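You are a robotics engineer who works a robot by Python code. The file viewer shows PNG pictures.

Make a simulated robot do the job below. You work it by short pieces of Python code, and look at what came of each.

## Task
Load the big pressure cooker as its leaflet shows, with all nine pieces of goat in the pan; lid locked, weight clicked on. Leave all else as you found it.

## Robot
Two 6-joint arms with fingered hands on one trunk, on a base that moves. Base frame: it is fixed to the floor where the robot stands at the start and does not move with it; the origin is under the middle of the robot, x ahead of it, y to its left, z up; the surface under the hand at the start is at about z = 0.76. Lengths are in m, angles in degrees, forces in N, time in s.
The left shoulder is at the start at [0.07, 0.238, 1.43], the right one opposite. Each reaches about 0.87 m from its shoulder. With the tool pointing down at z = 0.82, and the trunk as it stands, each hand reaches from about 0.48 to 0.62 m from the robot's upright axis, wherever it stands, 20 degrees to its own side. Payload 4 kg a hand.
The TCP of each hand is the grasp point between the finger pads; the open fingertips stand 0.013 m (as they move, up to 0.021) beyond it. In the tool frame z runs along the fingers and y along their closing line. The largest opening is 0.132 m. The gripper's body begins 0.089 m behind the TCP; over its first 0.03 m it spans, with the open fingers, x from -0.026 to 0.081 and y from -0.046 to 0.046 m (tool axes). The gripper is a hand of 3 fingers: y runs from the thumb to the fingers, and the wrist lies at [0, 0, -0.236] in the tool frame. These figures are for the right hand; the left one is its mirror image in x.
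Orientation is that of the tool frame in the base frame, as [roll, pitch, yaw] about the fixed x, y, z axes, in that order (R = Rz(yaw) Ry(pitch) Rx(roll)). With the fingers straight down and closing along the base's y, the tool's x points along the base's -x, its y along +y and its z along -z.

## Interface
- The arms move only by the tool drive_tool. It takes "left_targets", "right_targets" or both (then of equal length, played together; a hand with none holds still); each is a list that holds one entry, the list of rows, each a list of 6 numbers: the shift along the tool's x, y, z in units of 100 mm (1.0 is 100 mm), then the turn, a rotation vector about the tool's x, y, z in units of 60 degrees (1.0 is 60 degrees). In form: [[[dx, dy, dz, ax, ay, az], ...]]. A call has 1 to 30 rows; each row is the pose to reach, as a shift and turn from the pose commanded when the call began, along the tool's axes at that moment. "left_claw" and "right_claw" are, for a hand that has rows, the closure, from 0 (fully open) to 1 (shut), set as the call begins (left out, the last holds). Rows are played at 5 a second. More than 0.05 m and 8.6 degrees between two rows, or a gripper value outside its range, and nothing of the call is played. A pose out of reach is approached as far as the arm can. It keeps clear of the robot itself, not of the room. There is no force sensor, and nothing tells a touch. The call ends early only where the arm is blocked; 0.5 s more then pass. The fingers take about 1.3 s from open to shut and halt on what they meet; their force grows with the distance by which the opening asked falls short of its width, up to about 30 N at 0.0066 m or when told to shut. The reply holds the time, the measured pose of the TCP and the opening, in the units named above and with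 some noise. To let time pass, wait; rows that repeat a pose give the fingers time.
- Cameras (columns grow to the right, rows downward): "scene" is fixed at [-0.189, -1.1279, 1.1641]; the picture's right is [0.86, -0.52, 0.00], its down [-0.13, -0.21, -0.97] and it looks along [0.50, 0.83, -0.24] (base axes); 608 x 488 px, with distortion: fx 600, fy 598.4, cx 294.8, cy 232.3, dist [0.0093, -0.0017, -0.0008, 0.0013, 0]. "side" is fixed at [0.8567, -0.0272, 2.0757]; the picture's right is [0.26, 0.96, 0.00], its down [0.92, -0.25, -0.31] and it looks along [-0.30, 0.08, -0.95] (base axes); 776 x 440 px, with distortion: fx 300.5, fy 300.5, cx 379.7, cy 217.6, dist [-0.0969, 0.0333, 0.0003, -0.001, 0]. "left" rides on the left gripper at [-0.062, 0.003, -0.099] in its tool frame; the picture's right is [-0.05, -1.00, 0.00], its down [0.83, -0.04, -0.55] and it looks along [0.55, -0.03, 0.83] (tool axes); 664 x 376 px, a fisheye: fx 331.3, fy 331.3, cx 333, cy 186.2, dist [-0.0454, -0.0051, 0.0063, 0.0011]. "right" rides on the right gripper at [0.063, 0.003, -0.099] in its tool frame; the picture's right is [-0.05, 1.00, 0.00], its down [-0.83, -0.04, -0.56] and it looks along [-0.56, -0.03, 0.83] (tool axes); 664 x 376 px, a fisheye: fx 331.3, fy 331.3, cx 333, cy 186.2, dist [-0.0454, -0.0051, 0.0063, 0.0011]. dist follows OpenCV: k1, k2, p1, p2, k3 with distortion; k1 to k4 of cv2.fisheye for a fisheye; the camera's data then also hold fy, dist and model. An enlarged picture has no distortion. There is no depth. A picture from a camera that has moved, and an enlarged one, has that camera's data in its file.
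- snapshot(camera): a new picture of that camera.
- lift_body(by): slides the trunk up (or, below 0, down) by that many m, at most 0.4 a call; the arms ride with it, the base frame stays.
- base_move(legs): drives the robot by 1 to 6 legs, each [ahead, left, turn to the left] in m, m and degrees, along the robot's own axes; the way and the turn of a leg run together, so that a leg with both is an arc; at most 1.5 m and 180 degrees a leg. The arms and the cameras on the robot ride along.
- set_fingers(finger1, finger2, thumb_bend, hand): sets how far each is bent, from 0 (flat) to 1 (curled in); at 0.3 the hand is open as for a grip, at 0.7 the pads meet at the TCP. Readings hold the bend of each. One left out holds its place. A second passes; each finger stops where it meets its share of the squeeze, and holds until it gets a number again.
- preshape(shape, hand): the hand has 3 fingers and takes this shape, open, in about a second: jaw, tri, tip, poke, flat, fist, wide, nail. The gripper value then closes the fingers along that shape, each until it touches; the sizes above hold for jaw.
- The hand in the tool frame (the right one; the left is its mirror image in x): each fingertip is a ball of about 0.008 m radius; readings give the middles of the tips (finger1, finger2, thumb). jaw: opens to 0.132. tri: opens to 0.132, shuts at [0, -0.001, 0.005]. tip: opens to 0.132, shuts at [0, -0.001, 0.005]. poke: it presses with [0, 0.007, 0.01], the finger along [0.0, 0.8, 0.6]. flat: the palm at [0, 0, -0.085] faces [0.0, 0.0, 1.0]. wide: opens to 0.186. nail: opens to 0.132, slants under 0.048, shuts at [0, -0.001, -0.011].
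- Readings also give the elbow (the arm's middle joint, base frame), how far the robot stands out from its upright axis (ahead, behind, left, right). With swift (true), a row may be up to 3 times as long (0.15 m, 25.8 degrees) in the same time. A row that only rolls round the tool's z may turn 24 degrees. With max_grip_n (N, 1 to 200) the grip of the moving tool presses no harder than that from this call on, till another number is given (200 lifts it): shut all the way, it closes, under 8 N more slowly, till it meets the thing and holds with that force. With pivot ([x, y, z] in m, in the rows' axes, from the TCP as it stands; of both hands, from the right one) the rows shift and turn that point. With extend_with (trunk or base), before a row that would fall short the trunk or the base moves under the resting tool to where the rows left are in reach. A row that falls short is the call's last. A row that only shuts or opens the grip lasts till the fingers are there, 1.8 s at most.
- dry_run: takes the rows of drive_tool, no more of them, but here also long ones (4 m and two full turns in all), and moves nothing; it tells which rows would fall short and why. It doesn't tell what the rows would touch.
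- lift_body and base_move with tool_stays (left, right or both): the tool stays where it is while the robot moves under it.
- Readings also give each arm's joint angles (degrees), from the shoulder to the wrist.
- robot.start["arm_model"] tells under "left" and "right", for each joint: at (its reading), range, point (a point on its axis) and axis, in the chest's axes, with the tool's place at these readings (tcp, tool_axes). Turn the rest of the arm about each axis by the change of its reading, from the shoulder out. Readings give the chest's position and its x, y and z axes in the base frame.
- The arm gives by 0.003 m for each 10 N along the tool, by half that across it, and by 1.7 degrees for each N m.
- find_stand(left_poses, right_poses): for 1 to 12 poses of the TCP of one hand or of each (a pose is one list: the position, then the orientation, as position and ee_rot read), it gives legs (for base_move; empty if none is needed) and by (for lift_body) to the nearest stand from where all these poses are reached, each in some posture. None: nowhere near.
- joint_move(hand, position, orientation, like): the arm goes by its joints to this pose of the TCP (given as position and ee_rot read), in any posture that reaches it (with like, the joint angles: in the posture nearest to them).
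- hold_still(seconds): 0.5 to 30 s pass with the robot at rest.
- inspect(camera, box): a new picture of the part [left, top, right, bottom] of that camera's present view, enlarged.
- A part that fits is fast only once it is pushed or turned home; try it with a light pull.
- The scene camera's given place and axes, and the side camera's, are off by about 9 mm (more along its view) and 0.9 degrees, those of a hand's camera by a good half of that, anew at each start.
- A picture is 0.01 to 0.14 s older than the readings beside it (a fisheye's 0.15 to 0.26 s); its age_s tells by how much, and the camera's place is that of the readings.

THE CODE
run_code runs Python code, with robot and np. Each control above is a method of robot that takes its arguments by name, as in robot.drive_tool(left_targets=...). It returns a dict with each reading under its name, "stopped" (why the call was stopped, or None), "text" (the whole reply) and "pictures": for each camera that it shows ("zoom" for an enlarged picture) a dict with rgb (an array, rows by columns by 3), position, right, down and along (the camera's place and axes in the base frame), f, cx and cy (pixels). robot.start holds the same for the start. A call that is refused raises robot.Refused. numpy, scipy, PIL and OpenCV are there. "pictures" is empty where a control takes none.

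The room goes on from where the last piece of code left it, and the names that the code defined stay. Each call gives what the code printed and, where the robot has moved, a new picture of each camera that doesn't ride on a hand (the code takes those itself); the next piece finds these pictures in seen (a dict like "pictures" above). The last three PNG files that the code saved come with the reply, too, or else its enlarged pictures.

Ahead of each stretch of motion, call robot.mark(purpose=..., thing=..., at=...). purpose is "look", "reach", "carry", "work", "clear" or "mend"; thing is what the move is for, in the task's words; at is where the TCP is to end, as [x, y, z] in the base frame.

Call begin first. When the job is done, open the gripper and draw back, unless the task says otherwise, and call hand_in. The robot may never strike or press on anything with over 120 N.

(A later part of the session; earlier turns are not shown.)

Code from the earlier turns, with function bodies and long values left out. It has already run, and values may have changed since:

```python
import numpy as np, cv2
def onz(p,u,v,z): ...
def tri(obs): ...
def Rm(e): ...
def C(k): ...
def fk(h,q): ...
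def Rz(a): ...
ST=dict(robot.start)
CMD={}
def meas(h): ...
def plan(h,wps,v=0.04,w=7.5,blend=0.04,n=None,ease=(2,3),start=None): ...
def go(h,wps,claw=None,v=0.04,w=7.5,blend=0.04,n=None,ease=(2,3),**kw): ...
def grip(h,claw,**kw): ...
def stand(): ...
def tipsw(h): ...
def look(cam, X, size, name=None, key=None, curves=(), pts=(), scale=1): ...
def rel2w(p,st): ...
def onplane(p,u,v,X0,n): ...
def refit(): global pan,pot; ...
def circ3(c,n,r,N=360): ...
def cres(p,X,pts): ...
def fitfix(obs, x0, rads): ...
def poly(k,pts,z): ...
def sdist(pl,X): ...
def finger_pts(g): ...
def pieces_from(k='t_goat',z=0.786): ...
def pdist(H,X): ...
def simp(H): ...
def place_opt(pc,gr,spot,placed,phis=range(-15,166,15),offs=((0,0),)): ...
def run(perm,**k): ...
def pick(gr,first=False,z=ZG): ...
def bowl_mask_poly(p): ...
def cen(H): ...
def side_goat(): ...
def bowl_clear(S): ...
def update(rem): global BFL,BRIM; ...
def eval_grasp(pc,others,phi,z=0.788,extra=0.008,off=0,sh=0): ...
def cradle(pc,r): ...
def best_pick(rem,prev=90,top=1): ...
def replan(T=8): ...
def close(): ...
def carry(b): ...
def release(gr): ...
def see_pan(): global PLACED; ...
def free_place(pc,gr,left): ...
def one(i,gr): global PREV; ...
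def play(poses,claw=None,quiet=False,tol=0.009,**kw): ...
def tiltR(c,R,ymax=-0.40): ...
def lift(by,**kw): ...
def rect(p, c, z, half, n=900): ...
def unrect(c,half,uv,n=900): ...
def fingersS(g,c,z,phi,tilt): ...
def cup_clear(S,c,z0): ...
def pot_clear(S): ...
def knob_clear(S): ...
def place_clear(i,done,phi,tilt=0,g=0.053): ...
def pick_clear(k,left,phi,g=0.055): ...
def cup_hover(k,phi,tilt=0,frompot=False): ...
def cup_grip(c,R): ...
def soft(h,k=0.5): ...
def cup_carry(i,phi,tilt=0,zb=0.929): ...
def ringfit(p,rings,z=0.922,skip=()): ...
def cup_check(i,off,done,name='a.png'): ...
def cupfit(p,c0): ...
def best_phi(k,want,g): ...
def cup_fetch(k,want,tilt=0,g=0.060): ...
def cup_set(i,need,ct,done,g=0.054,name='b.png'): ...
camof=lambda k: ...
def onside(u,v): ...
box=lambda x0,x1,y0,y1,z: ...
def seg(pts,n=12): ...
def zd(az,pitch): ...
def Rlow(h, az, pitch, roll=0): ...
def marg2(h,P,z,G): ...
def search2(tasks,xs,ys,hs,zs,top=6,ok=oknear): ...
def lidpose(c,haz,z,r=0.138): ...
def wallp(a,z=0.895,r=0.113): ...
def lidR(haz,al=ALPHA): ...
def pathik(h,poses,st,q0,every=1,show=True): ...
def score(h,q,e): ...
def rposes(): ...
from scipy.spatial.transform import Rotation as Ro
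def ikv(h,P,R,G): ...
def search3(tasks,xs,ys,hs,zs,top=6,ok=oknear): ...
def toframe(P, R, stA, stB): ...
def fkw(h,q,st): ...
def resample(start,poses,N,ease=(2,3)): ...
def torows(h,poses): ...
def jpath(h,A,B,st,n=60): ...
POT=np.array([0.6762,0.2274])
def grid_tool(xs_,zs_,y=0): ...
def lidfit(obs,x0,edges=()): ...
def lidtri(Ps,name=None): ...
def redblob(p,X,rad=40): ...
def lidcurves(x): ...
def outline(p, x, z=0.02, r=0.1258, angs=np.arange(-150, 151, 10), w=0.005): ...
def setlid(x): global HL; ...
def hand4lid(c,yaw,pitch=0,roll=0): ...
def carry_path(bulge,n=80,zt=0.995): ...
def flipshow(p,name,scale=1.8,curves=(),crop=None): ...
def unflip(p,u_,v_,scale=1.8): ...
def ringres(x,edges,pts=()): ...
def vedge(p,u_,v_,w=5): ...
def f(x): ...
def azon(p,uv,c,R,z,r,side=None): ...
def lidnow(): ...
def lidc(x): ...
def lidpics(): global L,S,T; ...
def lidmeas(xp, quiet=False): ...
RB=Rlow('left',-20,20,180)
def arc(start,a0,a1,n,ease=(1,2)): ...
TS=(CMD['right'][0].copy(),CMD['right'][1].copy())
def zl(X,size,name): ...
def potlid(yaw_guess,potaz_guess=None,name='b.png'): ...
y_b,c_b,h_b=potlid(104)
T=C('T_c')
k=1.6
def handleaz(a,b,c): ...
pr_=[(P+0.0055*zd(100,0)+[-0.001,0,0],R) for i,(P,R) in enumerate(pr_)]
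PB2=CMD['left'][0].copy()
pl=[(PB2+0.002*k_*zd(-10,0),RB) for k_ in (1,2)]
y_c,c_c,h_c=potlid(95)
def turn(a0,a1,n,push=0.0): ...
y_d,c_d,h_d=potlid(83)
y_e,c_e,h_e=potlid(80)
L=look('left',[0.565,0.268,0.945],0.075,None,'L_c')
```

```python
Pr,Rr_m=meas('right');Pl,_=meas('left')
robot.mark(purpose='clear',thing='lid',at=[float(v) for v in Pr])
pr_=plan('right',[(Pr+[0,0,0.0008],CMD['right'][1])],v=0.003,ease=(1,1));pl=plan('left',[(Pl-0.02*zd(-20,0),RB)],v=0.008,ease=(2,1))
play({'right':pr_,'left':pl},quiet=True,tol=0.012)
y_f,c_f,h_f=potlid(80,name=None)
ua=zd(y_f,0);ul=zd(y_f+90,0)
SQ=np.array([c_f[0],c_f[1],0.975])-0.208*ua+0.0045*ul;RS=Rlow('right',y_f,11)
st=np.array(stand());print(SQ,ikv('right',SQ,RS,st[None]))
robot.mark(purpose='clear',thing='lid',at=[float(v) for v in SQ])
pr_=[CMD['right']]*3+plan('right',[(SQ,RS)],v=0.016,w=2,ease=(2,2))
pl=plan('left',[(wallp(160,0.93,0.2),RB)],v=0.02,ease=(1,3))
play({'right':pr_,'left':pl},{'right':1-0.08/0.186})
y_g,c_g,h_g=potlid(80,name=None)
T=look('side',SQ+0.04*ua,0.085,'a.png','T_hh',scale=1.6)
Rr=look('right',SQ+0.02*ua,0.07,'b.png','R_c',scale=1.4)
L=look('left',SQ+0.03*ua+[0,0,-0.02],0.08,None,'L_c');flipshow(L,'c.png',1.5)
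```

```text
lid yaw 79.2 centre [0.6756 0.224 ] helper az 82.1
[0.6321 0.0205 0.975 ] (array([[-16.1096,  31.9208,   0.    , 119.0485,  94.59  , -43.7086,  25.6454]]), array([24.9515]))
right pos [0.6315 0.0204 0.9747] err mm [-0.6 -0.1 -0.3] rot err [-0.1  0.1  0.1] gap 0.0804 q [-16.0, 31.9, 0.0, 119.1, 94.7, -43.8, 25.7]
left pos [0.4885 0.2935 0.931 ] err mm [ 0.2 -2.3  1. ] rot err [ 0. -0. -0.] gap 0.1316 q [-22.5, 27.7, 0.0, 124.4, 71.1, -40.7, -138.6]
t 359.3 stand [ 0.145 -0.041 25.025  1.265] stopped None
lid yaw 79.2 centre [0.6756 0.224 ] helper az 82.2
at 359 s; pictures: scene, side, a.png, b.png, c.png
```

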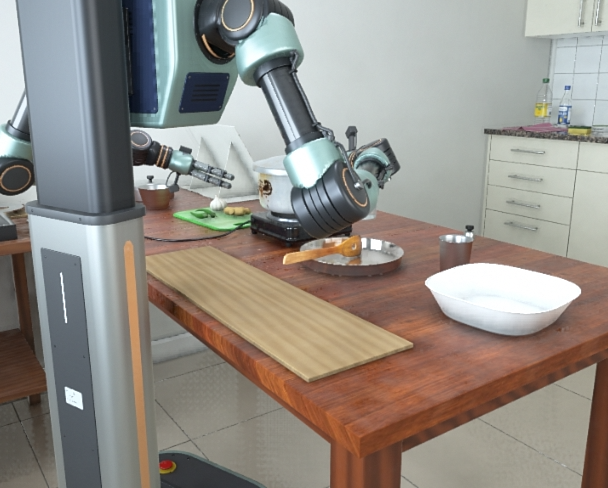

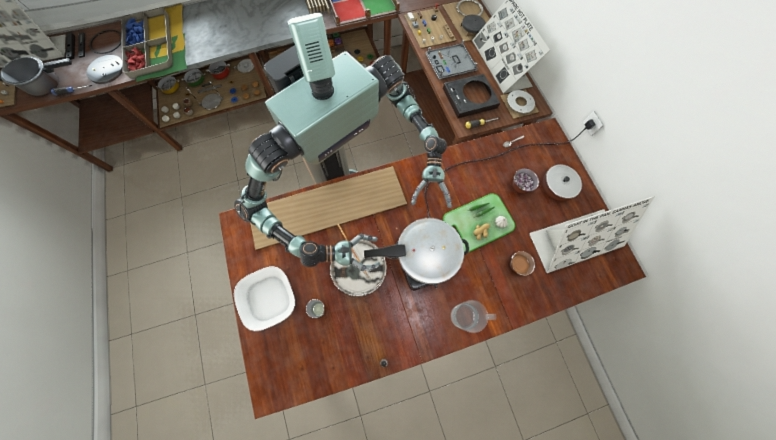

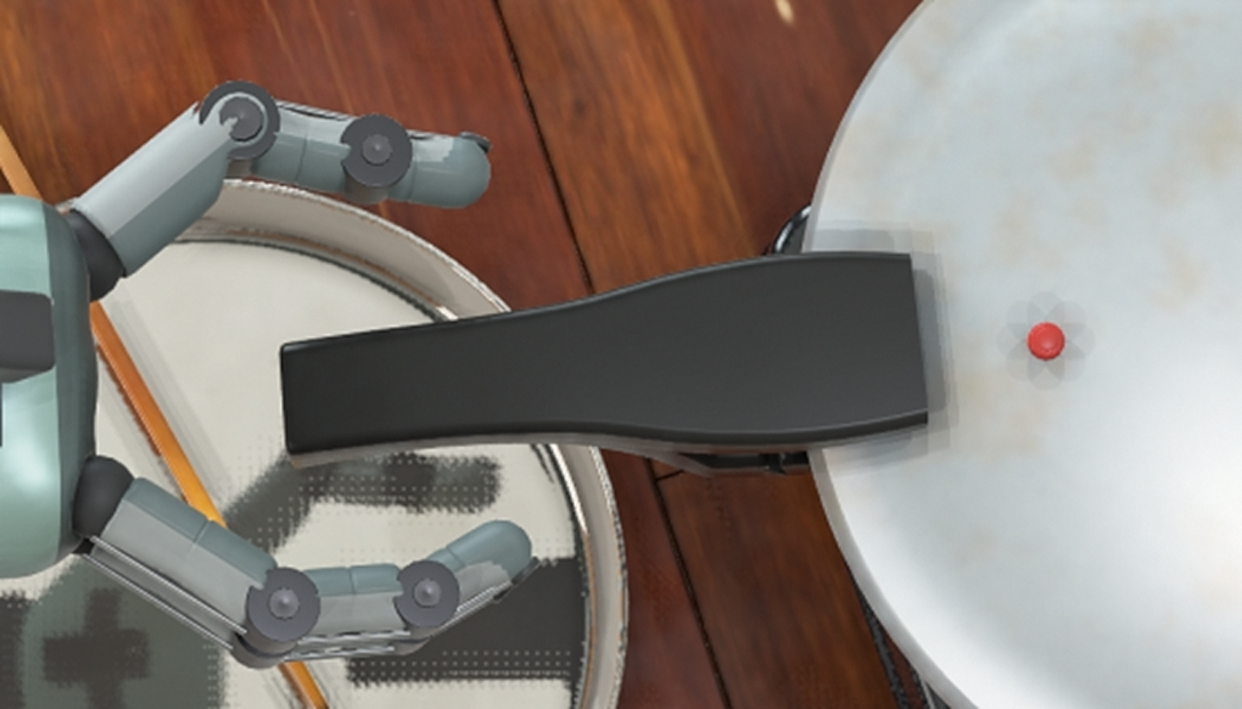

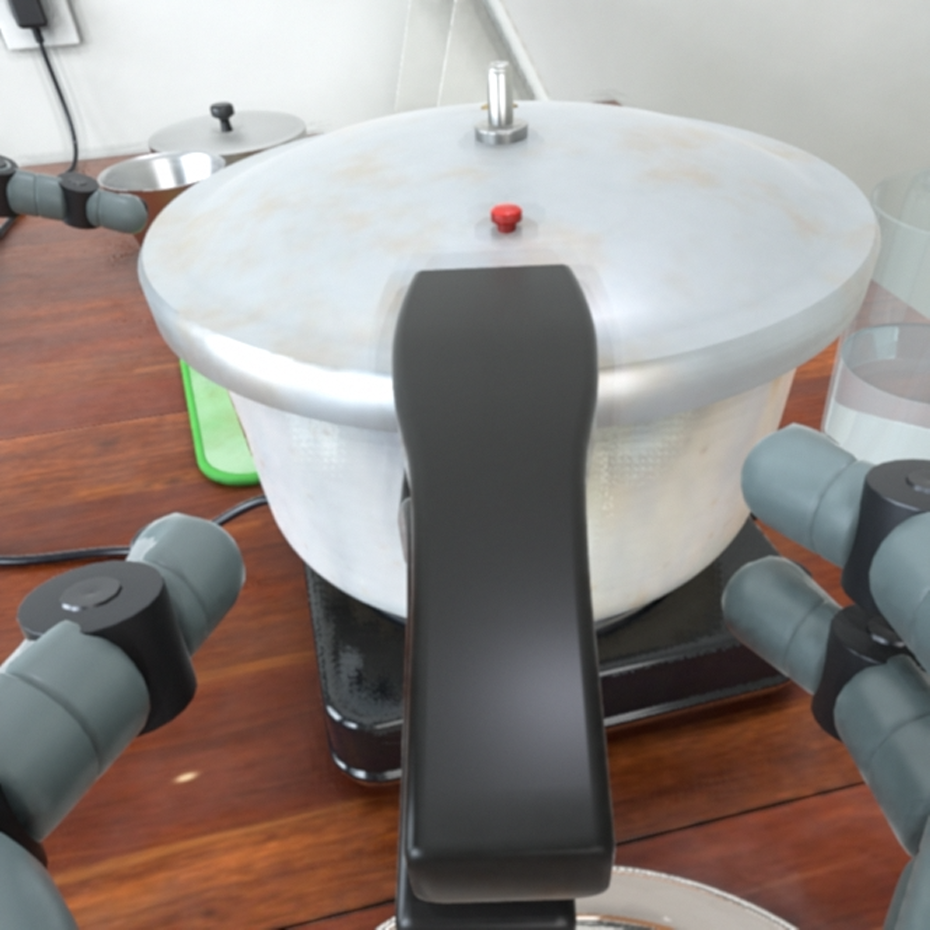

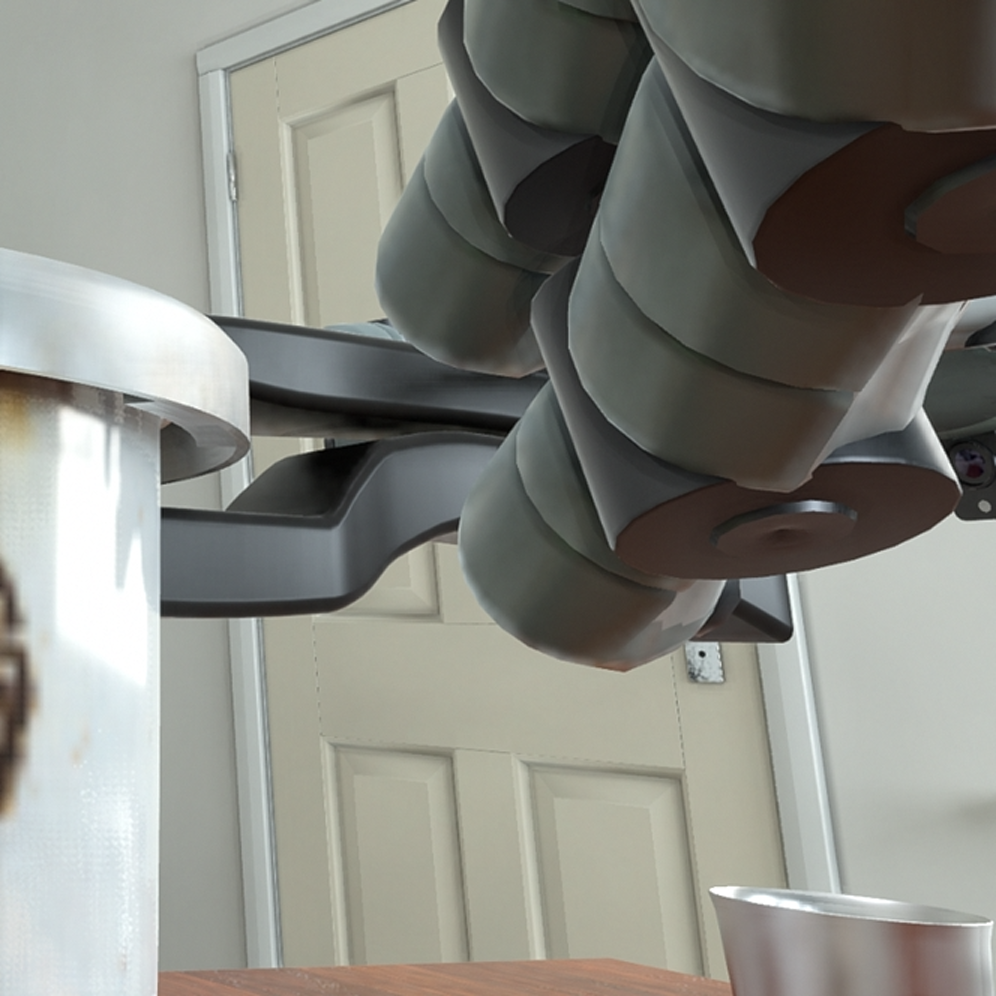

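```python
Rc_=C('R_c');k=1.4
a=(onz(Rc_,408/k,856/k,0.9615)+onz(Rc_,612/k,854/k,0.9615))/2;b=(onz(Rc_,398/k,926/k,0.941)+onz(Rc_,575/k,924/k,0.941))/2
print('tail offset mm (lid - pot, + = thumb side)',((a-b)@ul*1000).round(1),'lid tail rel. hand',((a-SQ)@ul*1000).round(1),'pot tail',((b-SQ)@ul*1000).round(1))
SQ2=SQ+[0,0,-0.0185]+0.002*ua+((a+b)/2-SQ)@ul*ul*0.7
robot.mark(purpose='work',thing='lid',at=[float(v) for v in SQ2])
go('right',[(SQ2,RS)],claw=1-0.045/0.186,v=0.006,ease=(1,2),quiet=True)
grip('right',1-0.023/0.186,max_grip_n=30)
print(ST['right_finger_gap'],ST['right_bend']);print((tipsw('right')-SQ)@ul,tipsw('right')[:,2])
y_h,c_h,h_h=potlid(80,name=None);print('relative turn',(y_h-y_g)-(h_h-h_g))
Rr=look('right',SQ+0.0*ua+[0,0,-0.01],0.06,'b.png','R_c2',scale=1.4)
L=look('left',[0.565,0.268,0.945],0.075,None,'L_c');flipshow(L,'c.png',1.5)
```

```text
tail offset mm (lid - pot, + = thumb side) -4.1 lid tail rel. hand -4.0 pot tail 0.2
right pos [0.6333 0.0218 0.9562] err mm [-0.5 -0.4 -0.3] rot err [-0.1  0.2  0.2] gap 0.0288 q [-15.7, 29.3, 0.0, 116.1, 95.1, -45.4, 21.9]
t 362.0 stand [ 0.144 -0.041 25.03   1.265] stopped None
0.0288 [0.62, 0.65, 0.61]
[-0.0221 -0.0174  0.021 ] [0.9666 0.9433 0.9559]
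lid yaw 79.3 centre [0.6756 0.2239] helper az 82.3
relative turn -0.019816621999794393
at 362 s; pictures: scene, side, b.png, c.png
```

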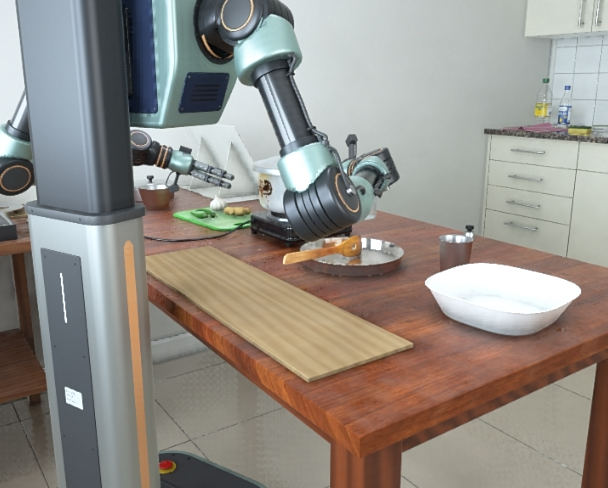

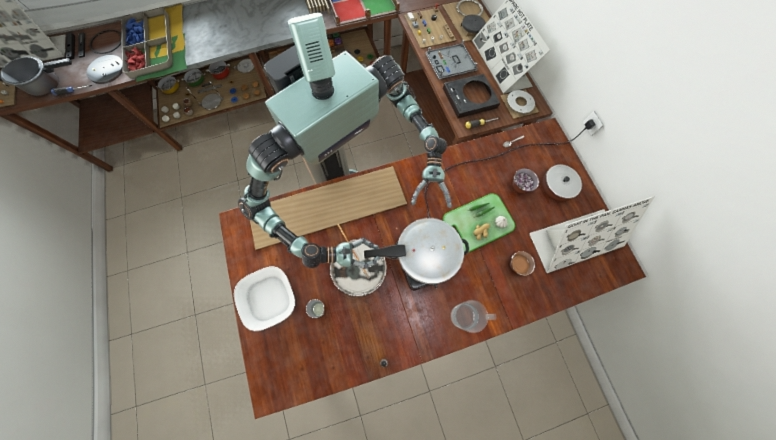

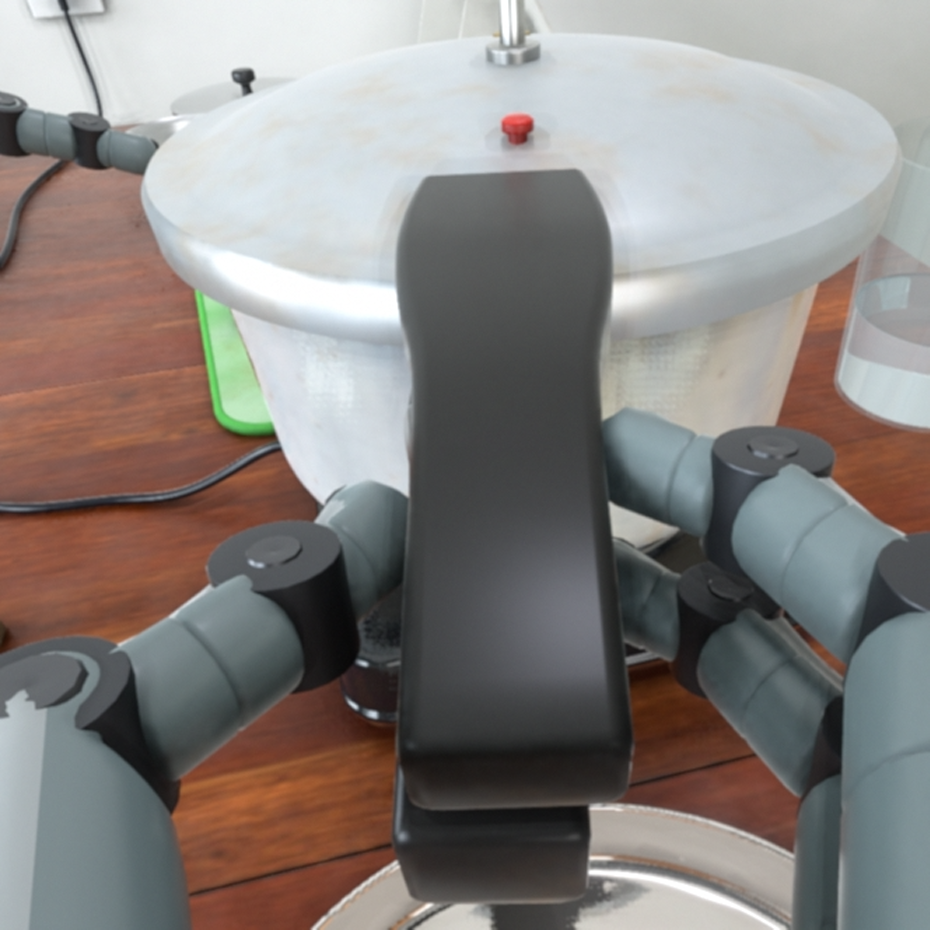

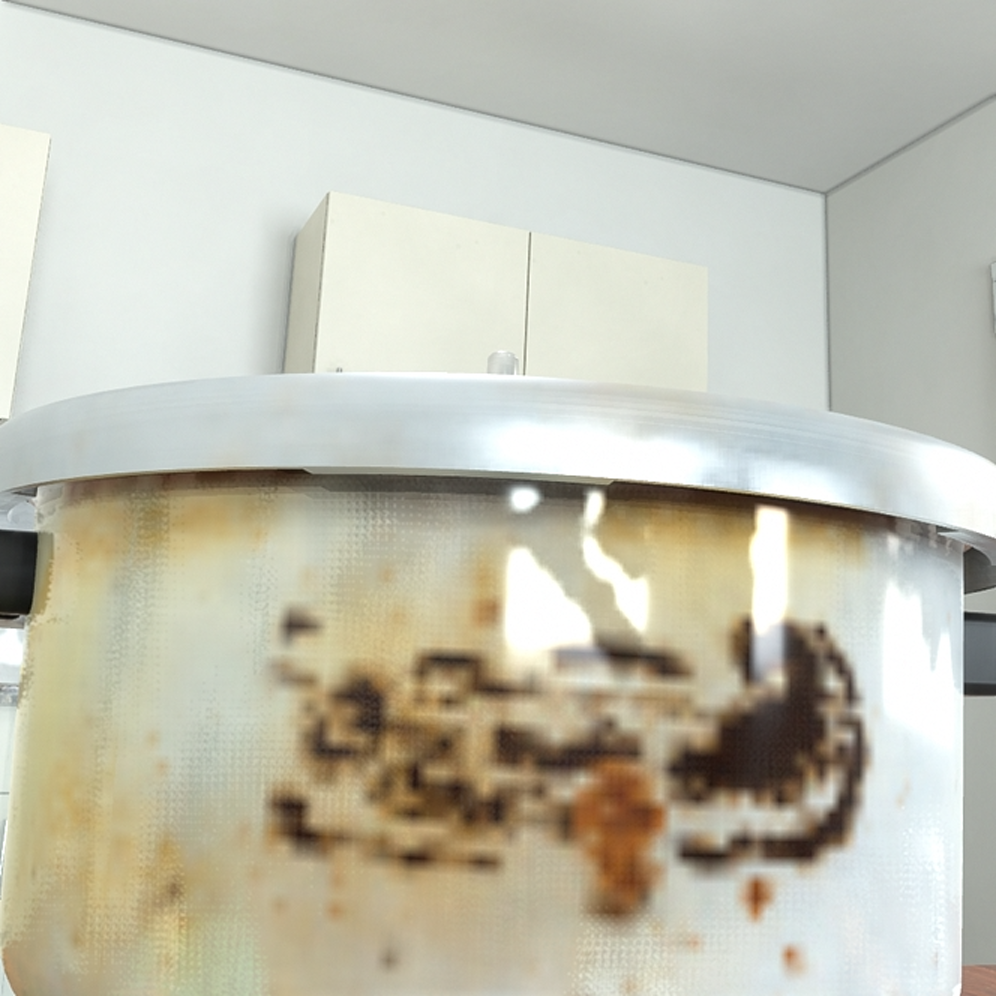

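```python
grip('right',1.0,max_grip_n=30)
print(ST['right_finger_gap'],ST['right_bend']);print((tipsw('right')-SQ)@ul)
y_i,c_i,h_i=potlid(80,name=None);print('relative turn',(y_i-y_g)-(h_i-h_g))
Rr=look('right',SQ+0.0*ua+[0,0,-0.01],0.06,'b.png','R_c2',scale=1.4)
W1=look('scene',[1.033,-0.06,0.78],0.035,'a.png','S_w2',scale=1.5)
W2=look('side',[1.033,-0.06,0.78],0.035,'c.png','T_w2',scale=1.5)
```

```text
right pos [0.6334 0.0218 0.9562] err mm [-0.4 -0.4 -0.3] rot err [-0.2  0.1  0. ] gap 0.0287 q [-15.7, 29.3, 0.0, 116.1, 95.1, -45.4, 21.9]
t 362.4 stand [ 0.144 -0.04  25.025  1.265] stopped None
0.0287 [0.62, 0.65, 0.61]
[-0.0223 -0.0175  0.0209]
lid yaw 79.3 centre [0.6756 0.2239] helper az 82.2
relative turn 0.011153245407925283
at 362 s; pictures: scene, side, b.png, a.png, c.png
```

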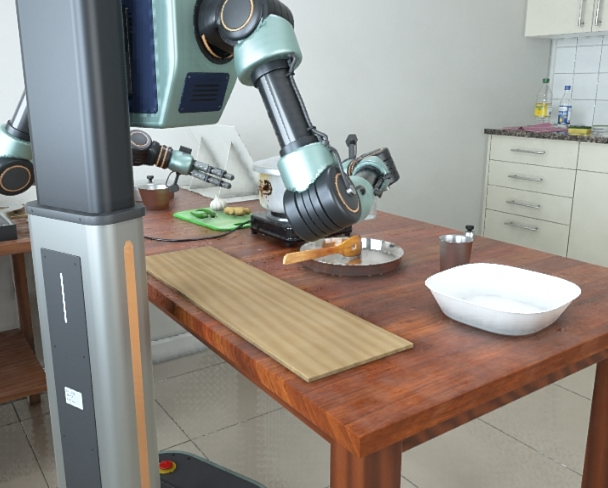

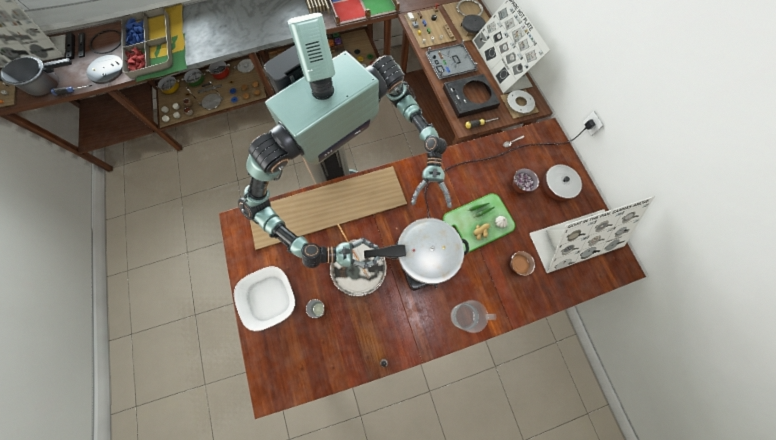

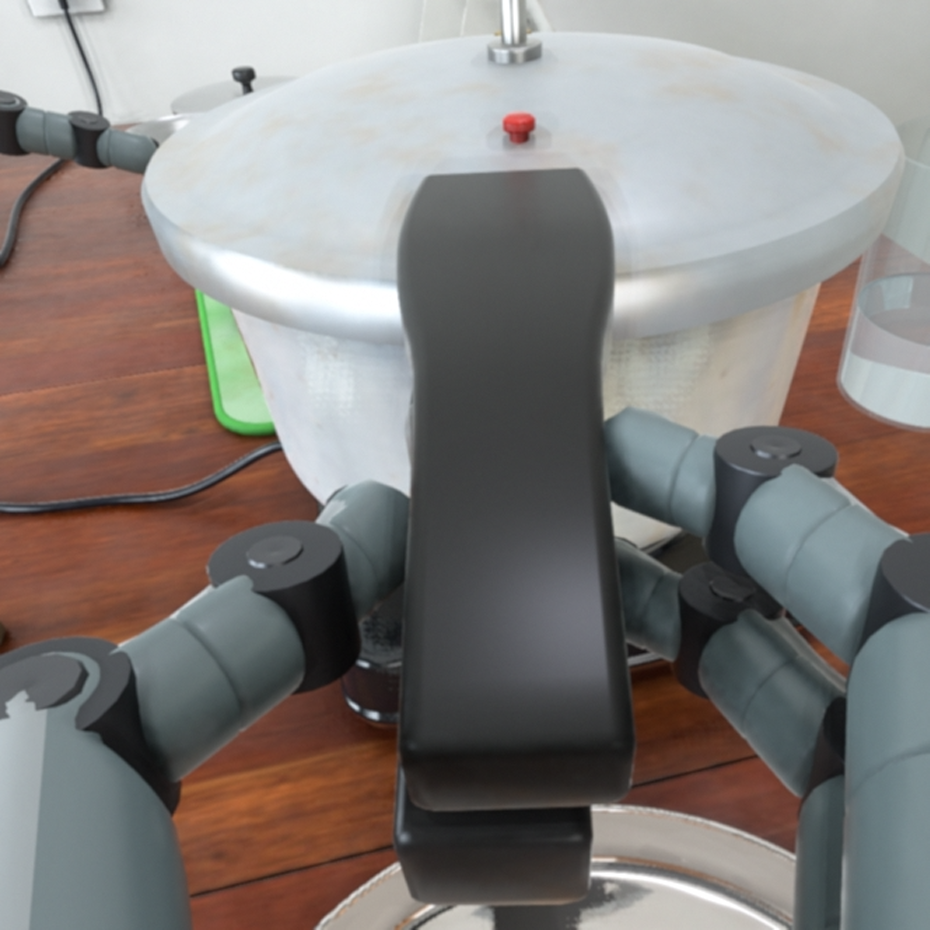

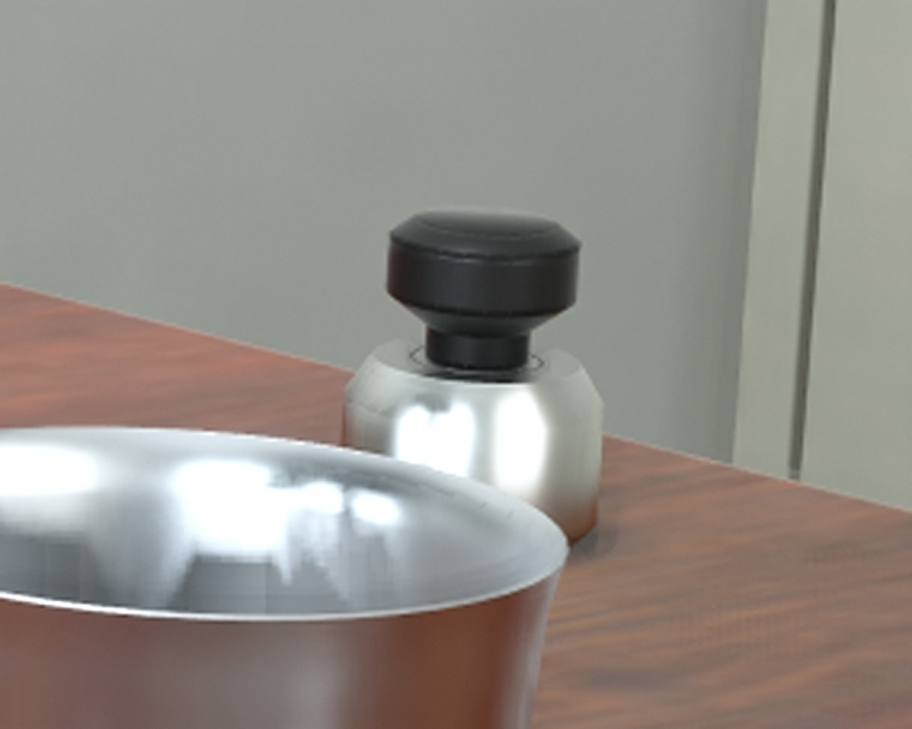

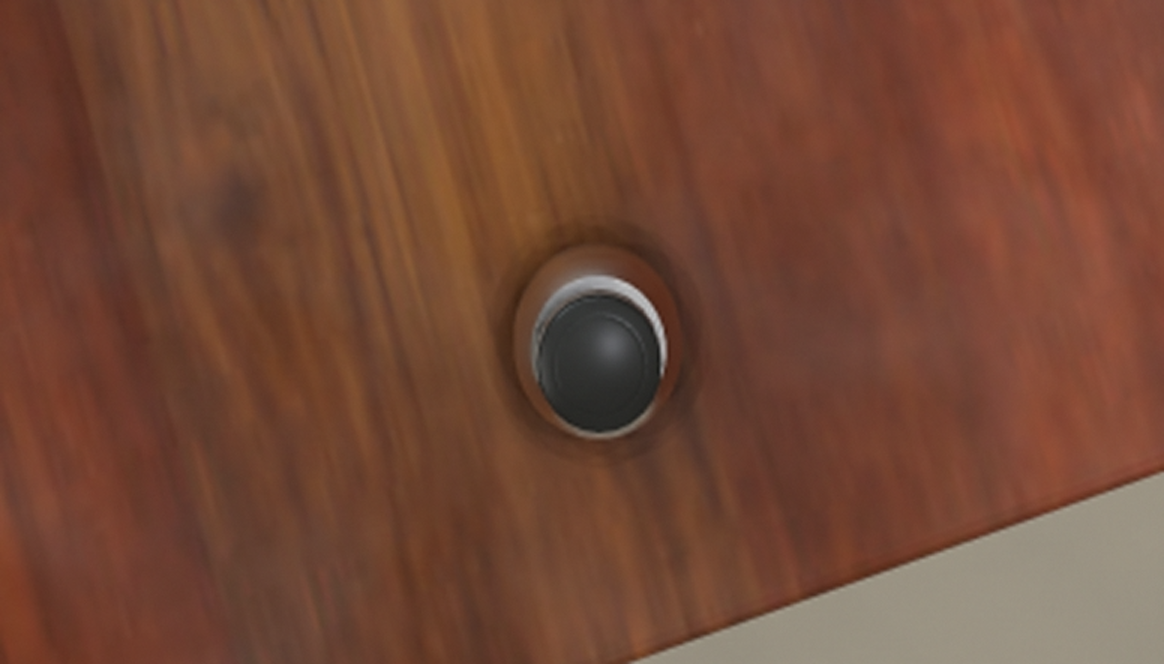

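```python
W1=C('S_w2');W2=C('T_w2');k=1.5
Xw,e=tri([(W1,484/k,247/k),(W2,599/k,364/k)]);print('knob widest top',Xw.round(4),e)
n_=(Xw-W1['position'])*[1,1,0];n_/=np.linalg.norm(n_);side_=np.cross(n_,[0,0,1.])
for nm,a,b in [('top',(425,218),(548,220)),('knob hi',(388,243),(581,249)),('knob lo',(387,287),(577,295)),('neck hi',(427,325),(530,328)),('neck lo',(426,355),(529,358)),('body top',(375,355),(578,362)),('body shoulder',(345,395),(603,405))]:
    A=onplane(W1,a[0]/k,a[1]/k,Xw,n_);B=onplane(W1,b[0]/k,b[1]/k,Xw,n_);print(nm,'z %.4f dia %.4f'%((A[2]+B[2])/2,np.linalg.norm(A-B)))
print('foot',onplane(W1,597/k,528/k,Xw,n_).round(4))
# table edge and column
T=look('side',[0.17,-0.08,0.77],0.25,'a.png','T_col',curves=[np.linspace([0.218,-0.634,0.761],[0.146,1.153,0.761],200),np.array([rel2w([x_,y_,0.76],stand()) for x_,y_ in seg([[-.055,-.09],[-.055,.09],[-.22,.09],[-.22,-.09],[-.055,-.09]])])],scale=1.5)
S=look('scene',rel2w([-0.13,0,0.8],stand()),0.25,'b.png','S_col',curves=[np.linspace([0.218,-0.634,0.761],[0.146,1.153,0.761],200),np.array([rel2w([x_,y_,0.76],stand()) for x_,y_ in seg([[-.055,-.09],[-.055,.09],[-.22,.09],[-.22,-.09],[-.055,-.09]])])],scale=1.8)
```

```text
knob widest top [ 1.0349 -0.0589  0.7948] [8.300184696524701e-05, 8.300184696520834e-05]
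top z 0.7982 dia 0.0140
knob hi z 0.7950 dia 0.0219
knob lo z 0.7895 dia 0.0216
neck hi z 0.7851 dia 0.0117
neck lo z 0.7815 dia 0.0117
body top z 0.7812 dia 0.0231
body shoulder z 0.7762 dia 0.0294
foot [ 1.0447 -0.0701  0.7615]
at 362 s; pictures: a.png, b.png
```

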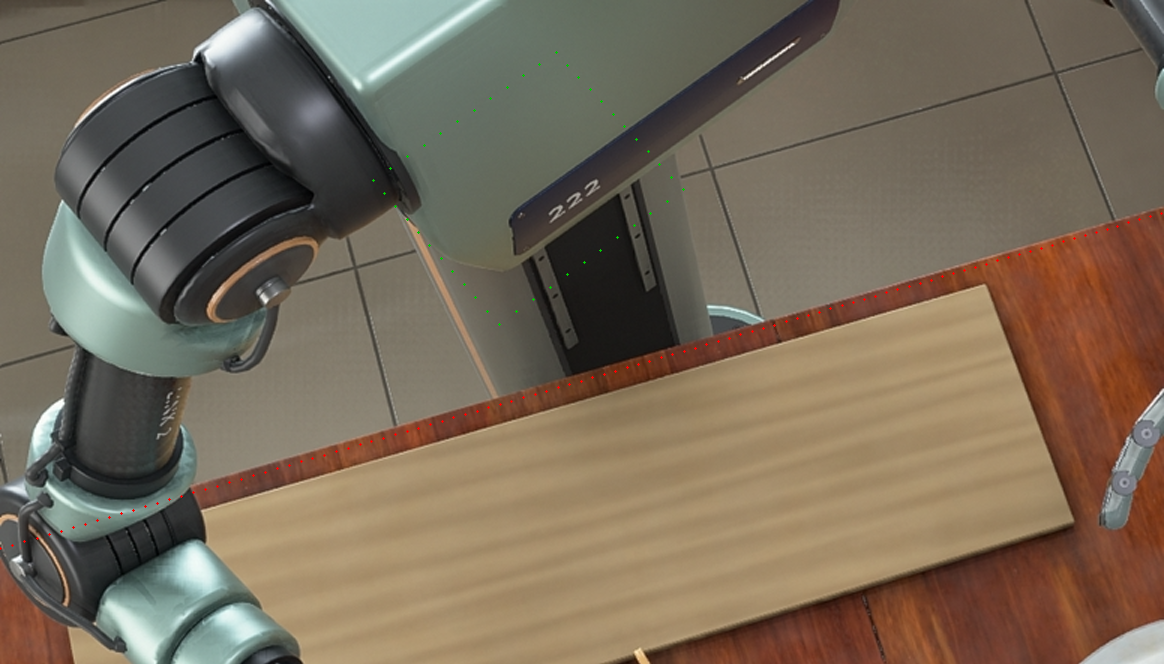

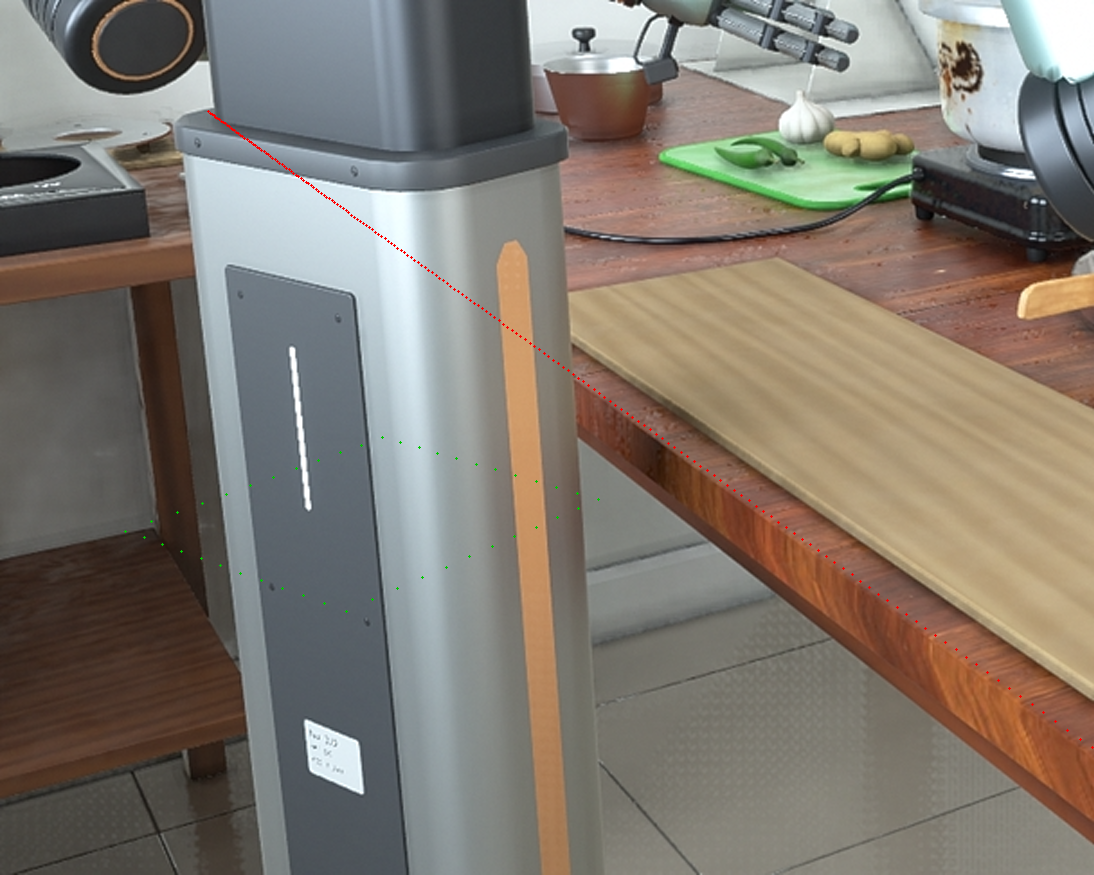

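```python
WP=np.array([1.0349,-0.0589,0.7855])
def Rw(az,tilt): return Rlow('right',az,90-tilt)
def okn(G,cl=0.02):
    th=np.radians(G[:,2]);ok=np.ones(len(G),bool)
    for cx,cy in [(-.055,.09),(-.055,-.09),(-.22,-.09)]:
        X=G[:,0]+cx*np.cos(th)-cy*np.sin(th);Y=G[:,1]+cx*np.sin(th)+cy*np.cos(th);ok&=X<0.189-0.04*Y-cl
    for cx,cy in [(.235,.21),(-.235,.21),(.235,-.21),(-.235,-.21)]:
        Y=G[:,1]+cx*np.sin(th)+cy*np.cos(th);ok&=(Y<0.54)&(Y>-0.48)
    return ok
for tl in (12,15,18,21):
    print('tilt',tl)
    R_=Rw(8,tl);G,M=search3([('right',WP-0.005*R_[:,2],R_)],np.arange(0.08,0.19,0.005),np.arange(-0.1,0.08,0.02),np.arange(35,80,2.5),np.arange(0.98,1.16,0.03),top=3,ok=okn)
    if M.max()>-3: print(ikv('right',WP-0.005*R_[:,2],R_,G[M.argmax()][None]))
```

```text
tilt 12
[ 0.135  0.    52.5    1.01 ] 8.6
[ 0.135  0.    52.5    1.04 ] 8.5
[ 0.13  0.   55.    1.01] 8.3
(array([[ 61.7974,  53.9844,   0.    ,  37.239 ,  23.2639, -96.2866,  91.7189]]), array([8.6195]))
tilt 15
[ 0.135  0.    52.5    1.01 ] 12.8
[ 0.135  0.    52.5    1.04 ] 12.7
[ 0.13  0.   55.    1.01] 12.5
(array([[ 54.0953,  56.345 ,   0.    ,  45.5592,  29.785 , -95.7127,  95.6234]]), array([12.7796]))
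tilt 18
[ 0.135  0.    52.5    1.01 ] 16.1
[ 0.135  0.    52.5    1.04 ] 16.0
[ 0.13  0.   55.    1.01] 15.9
(array([[ 47.3363,  58.832 ,   0.    ,  52.1919,  35.3381, -93.8341,  99.4649]]), array([16.0959]))
tilt 21
[ 0.135  0.    52.5    0.98 ] 18.7
[ 0.135  0.    52.5    1.04 ] 18.7
[ 0.135 -0.02  52.5    1.01 ] 18.7
(array([[ 46.0181,  61.2124,   0.    ,  57.4903,  37.5705, -94.8765, 101.8336]]), array([18.7452]))
at 362 s; pictures: none, as the robot has not moved
```

```python
def armpts(h,q,st):
    p,r,pts=fk(h,q);W=lambda x:Rz(st[2])@x+[st[0],st[1],st[3]]
    return W(pts[1]),W(pts[3]),W(pts[5]),W(p)
def segdist(A,B,X):
    t=np.clip((X-A)@(B-A)/((B-A)@(B-A)),0,1);return np.linalg.norm(A+t*(B-A)-X)
TAIL=np.array([0.624,-0.024,0.955]);TUM=np.array([0.761,-0.235,0.846])
for st_ in [(0.135,0.0,52.5,1.07),(0.135,-0.04,52.5,1.07),(0.135,-0.06,52.5,1.07),(0.135,-0.04,52.5,1.11)]:
    for tl in (6,9,12):
        R_=Rw(8,tl);P_=WP-0.005*R_[:,2];q,s=ikv('right',P_,R_,np.array([st_]))
        if s[0]<-50: print(st_,tl,'no');continue
        sh,el,wr,_=armpts('right',q[0],st_)
        print(st_,tl,q.round(0),'sh',sh.round(2),'el',el.round(2),'wr',wr.round(2),'tail %.3f'%min(segdist(sh,el,TAIL),segdist(el,wr,TAIL)),'tumbler %.3f'%min(segdist(sh,el,TUM),segdist(el,wr,TUM)))
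VENT=np.array([c_i[0],c_i[1],0.9455+0.0546]);print(VENT)
for cz in (1.30,1.36,1.42):
    for az in (8,35,52):
        for tl in (0,9):
            for z in (1.035,1.07):
                q,s=ikv('right',np.array([VENT[0],VENT[1],z]),Rw(az,tl),np.array([(0.135,-0.04,52.5,cz)]));print(cz,az,tl,z,q.round(0),s.round(0)) if z==1.035 else None
```

```text
(0.135, 0.0, 52.5, 1.07) 6 no
(0.135, 0.0, 52.5, 1.07) 9 [[ 66.  51.   0.  22.  19. -87.  88.]] sh [ 0.36 -0.09  1.07] el [ 0.68 -0.09  1.02] wr [ 1.   -0.06  1.02] tail 0.096 tumbler 0.231
(0.135, 0.0, 52.5, 1.07) 12 [[ 55.  53.   0.  36.  28. -89.  93.]] sh [ 0.36 -0.09  1.07] el [ 0.67 -0.11  0.98] wr [ 0.99 -0.07  1.02] tail 0.094 tumbler 0.199
(0.135, -0.04, 52.5, 1.07) 6 no
(0.135, -0.04, 52.5, 1.07) 9 no
(0.135, -0.04, 52.5, 1.07) 12 [[ 59.  49.   0.  33.  22. -89.  94.]] sh [ 0.36 -0.13  1.07] el [ 0.68 -0.12  0.99] wr [ 0.99 -0.07  1.02] tail 0.110 tumbler 0.195
(0.135, -0.06, 52.5, 1.07) 6 no
(0.135, -0.06, 52.5, 1.07) 9 no
(0.135, -0.06, 52.5, 1.07) 12 [[ 62.  47.   0.  31.  19. -88.  95.]] sh [ 0.36 -0.15  1.07] el [ 0.68 -0.13  0.99] wr [ 0.99 -0.07  1.02] tail 0.118 tumbler 0.195
(0.135, -0.04, 52.5, 1.11) 6 no
(0.135, -0.04, 52.5, 1.11) 9 no
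(0.135, -0.04, 52.5, 1.11) 12 [[ 58.  48.   0.  29.  23. -83.  94.]] sh [ 0.36 -0.13  1.11] el [ 0.67 -0.12  1.02] wr [ 0.99 -0.07  1.02] tail 0.123 tumbler 0.217
[0.6756 0.2239 1.0001]
1.3 8 0 1.035 [[  39.    5.    0.   95.    6. -134.  135.]] [-19.]
1.3 8 9 1.035 [[  35.    1.   -0.  102.   -7. -131.  129.]] [-16.]
1.3 35 0 1.035 [[  39.    5.    0.   95.    6. -134.  108.]] [-19.]
1.3 35 9 1.035 [[  34.    4.    0.  104.    1. -130.  106.]] [-15.]
1.3 52 0 1.035 [[  39.    5.    0.   95.    6. -134.   91.]] [-19.]
1.3 52 9 1.035 [[  34.    6.    0.  104.    7. -129.   92.]] [-14.]
1.36 8 0 1.035 [[  33.    5.    0.   93.    5. -126.  135.]] [-11.]
1.36 8 9 1.035 [[  29.    1.   -0.  100.   -6. -122.  130.]] [-7.]
1.36 35 0 1.035 [[  33.    5.    0.   93.    5. -126.  108.]] [-11.]
1.36 35 9 1.035 [[  27.    4.    0.  102.    1. -121.  107.]] [-6.]
1.36 52 0 1.035 [[  33.    5.    0.   93.    5. -126.   91.]] [-11.]
1.36 52 9 1.035 [[  27.    6.    0.  102.    7. -120.   92.]] [-5.]
1.42 8 0 1.035 [[  28.    5.    0.   89.    5. -117.  134.]] [-2.]
1.42 8 9 1.035 [[  24.    1.   -0.   96.   -6. -113.  132.]] [2.]
1.42 35 0 1.035 [[  28.    5.    0.   89.    5. -117.  107.]] [-2.]
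1.42 35 9 1.035 [[  22.    4.    0.   98.    1. -111.  107.]] [4.]
1.42 52 0 1.035 [[  28.    5.    0.   89.    5. -117.   90.]] [-2.]
1.42 52 9 1.035 [[  22.    6.    0.   98.    6. -111.   91.]] [4.]
at 362 s; pictures: none, as the robot has not moved
```

```python
STW=np.array([0.134,-0.055,52.5,1.09]);st=np.array(stand())
RWg=Rw(8,13);PWg=WP-0.005*RWg[:,2]
print(ikv('right',PWg,RWg,STW[None]))
RP0=toframe(PWg+[-0.004,0,0],RWg,st,STW);print('right ready',RP0[0].round(3),ikv('right',*RP0,st[None]))
LP=(np.array([0.25,0.39,0.885]),Rlow('left',15,55,180));print(ikv('left',*LP,STW[None]))
q,_=ikv('left',*LP,STW[None]);print([x_.round(2) for x_ in armpts('left',q[0],STW)])
LP0=toframe(*LP,st,STW);print('left park',LP0[0].round(3))
back=(CMD['right'][0]-0.06*ua+[0,0,0.03],CMD['right'][1]);print(ikv('right',*back,st[None]))
pj,qa,qb=jpath('right',back,RP0,st)
for P,R in pj[::6]:
    q,s=ikv('right',P,R,st[None]);sh,el,wr,_=armpts('right',q[0],st);print(P.round(3),q.round(0),s.round(0),el.round(2),wr.round(2))
```

```text
(array([[ 57.7452,  47.1162,   0.    ,  32.5558,  21.9061, -85.7359,  95.7857]]), array([6.2779]))
right ready [ 0.937 -0.457  0.965] (array([[ 55.1802,  47.6309,   0.    ,  36.0234,  23.6764, -87.0839,  97.0463]]), array([8.0117]))
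(array([[  15.1483,   16.911 ,    0.    ,  144.4834,   43.6237, -119.7773,  -91.8586]]), array([-4.7773]))
[array([-0.01,  0.14,  1.09]), array([-0.02,  0.29,  0.8 ]), array([0.12, 0.35, 1.08]), array([0.25, 0.39, 0.88])]
left park [0.452 0.301 1.06 ]
(array([[-27.3981,  55.7528,   0.    , 121.6981, 128.0702, -28.0583,   5.1599]]), array([16.0583]))
[ 0.632 -0.04   0.983] [[-26.  56.   0. 120. 126. -29.   7.]] [17.] [ 0.37 -0.49  1.09] [ 0.59 -0.27  1.03]
[ 0.693 -0.064  0.964] [[-18.  55.   0. 112. 116. -35.  16.]] [23.] [ 0.39 -0.48  1.08] [ 0.64 -0.28  1.04]
[ 0.755 -0.097  0.95 ] [[-10.  54.   0. 103. 106. -41.  25.]] [26.] [ 0.41 -0.46  1.07] [ 0.68 -0.3   1.05]
[ 0.816 -0.139  0.941] [[ -1.  53.   0.  95.  95. -47.  34.]] [27.] [ 0.44 -0.45  1.07] [ 0.73 -0.32  1.06]
[ 0.87  -0.187  0.937] [[  7.  52.   0.  86.  85. -53.  43.]] [28.] [ 0.46 -0.43  1.08] [ 0.76 -0.34  1.08]
[ 0.914 -0.241  0.937] [[ 15.  52.   0.  77.  74. -59.  52.]] [28.] [ 0.49 -0.42  1.08] [ 0.8  -0.36  1.1 ]
[ 0.946 -0.297  0.94 ] [[ 24.  51.   0.  69.  64. -64.  62.]] [24.] [ 0.51 -0.41  1.09] [ 0.82 -0.38  1.12]
[ 0.962 -0.35   0.945] [[ 32.  50.   0.  60.  53. -70.  71.]] [20.] [ 0.53 -0.39  1.11] [ 0.85 -0.4   1.14]
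[ 0.965 -0.396  0.951] [[ 40.  49.   0.  52.  43. -76.  80.]] [16.] [ 0.55 -0.38  1.12] [ 0.86 -0.42  1.16]
[ 0.954 -0.434  0.958] [[ 48.  48.   0.  43.  32. -82.  89.]] [12.] [ 0.57 -0.37  1.15] [ 0.88 -0.43  1.18]
at 362 s; pictures: none, as the robot has not moved
```

```python
LP=(np.array([0.345,0.44,0.89]),Rlow('left',5,45,180));print(ikv('left',*LP,STW[None]))
LP0=toframe(*LP,st,STW);print('left park',LP0[0].round(3))
P0,R0=CMD['right']
back=(P0-0.07*ua+[0,0,0.04],R0)
pj,qa,qb=jpath('right',back,RP0,st)
pj=[(P+[0,0,0.035*np.sin(np.pi*s)],R) for (P,R),s in zip(pj,np.linspace(0,1,61)[1:])];pj[-1]=RP0
lead=[(P0+(back[0]-P0)*s,R0) for s in np.linspace(0,1,11)[1:]]
PR,tr=resample((P0,R0),lead+pj,25,(2,3));PR=[(P0,R0)]*2+PR
PL=plan('left',[LP0],v=0.02,w=3,ease=(2,3))
# clearance of the right fingers from the two handles
hp=np.array([[*(c_i[:2]-r_*ua[:2]+l_*ul[:2]),z_] for r_ in np.arange(0.15,0.256,0.005) for l_ in (-0.011,0.004,0.019) for z_ in (0.93,0.945,0.96,0.975)])
F=finger_pts(0.07)
print(round(tr,1),[round(float((np.linalg.norm((P+F[:,:3]@R.T)[:,None]-hp,axis=2)-F[:,3:]).min()),3) for P,R in PR[:14]],min(ikv('right',P,R,st[None])[1][0] for P,R in PR),min(ikv('left',P,R,st[None])[1][0] for P,R in PL))
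print(max(np.degrees(Ro.from_matrix(a[1].T@b[1]).magnitude()) for a,b in zip(PR[:-1],PR[1:])),max(np.linalg.norm(a[0]-b[0]) for a,b in zip(PR[:-1],PR[1:])))
```

```text
(array([[  22.0068,    6.8773,    0.    ,  125.6012,   40.398 , -107.6564, -111.3806]]), array([7.3436]))
left park [0.56  0.301 1.065]
22.6 [0.021, 0.021, 0.02, 0.02, 0.025, 0.02, 0.025, 0.047, 0.078, 0.108, 0.139, 0.171, 0.203, 0.236] 8.011704756647433 7.343575548845877
7.876145699755497 0.034458153281899606
at 362 s; pictures: none, as the robot has not moved
```

```python
robot.mark(purpose='reach',thing='weight',at=[float(v) for v in RP0[0]])
play({'right':[CMD['right']]+PR,'left':PL},{'right':1-0.06/0.186})
y_j,c_j,h_j=potlid(80,name='a.png')
a=look('scene',[0.66,0.15,0.93],0.16,'b.png','S_done',scale=1.8)
```

```text
right pos [ 0.9384 -0.4559  0.9637] err mm [ 1.3  1.5 -1.7] rot err [-0.1 -0.3  0.5] gap 0.0596 q [53.1, 48.4, 0.0, 38.9, 25.6, -87.8, 97.6]
left pos [0.5602 0.3005 1.0634] err mm [ 0.4 -0.8 -1.6] rot err [0.  0.1 0.1] gap 0.1316 q [21.5, 7.0, 0.0, 126.8, 40.5, -107.9, -110.9]
t 369.4 stand [ 0.146 -0.04  25.025  1.266] stopped None
lid yaw 79.3 centre [0.6756 0.2239] helper az 82.2
at 369 s; pictures: scene, side, a.png, b.png
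```

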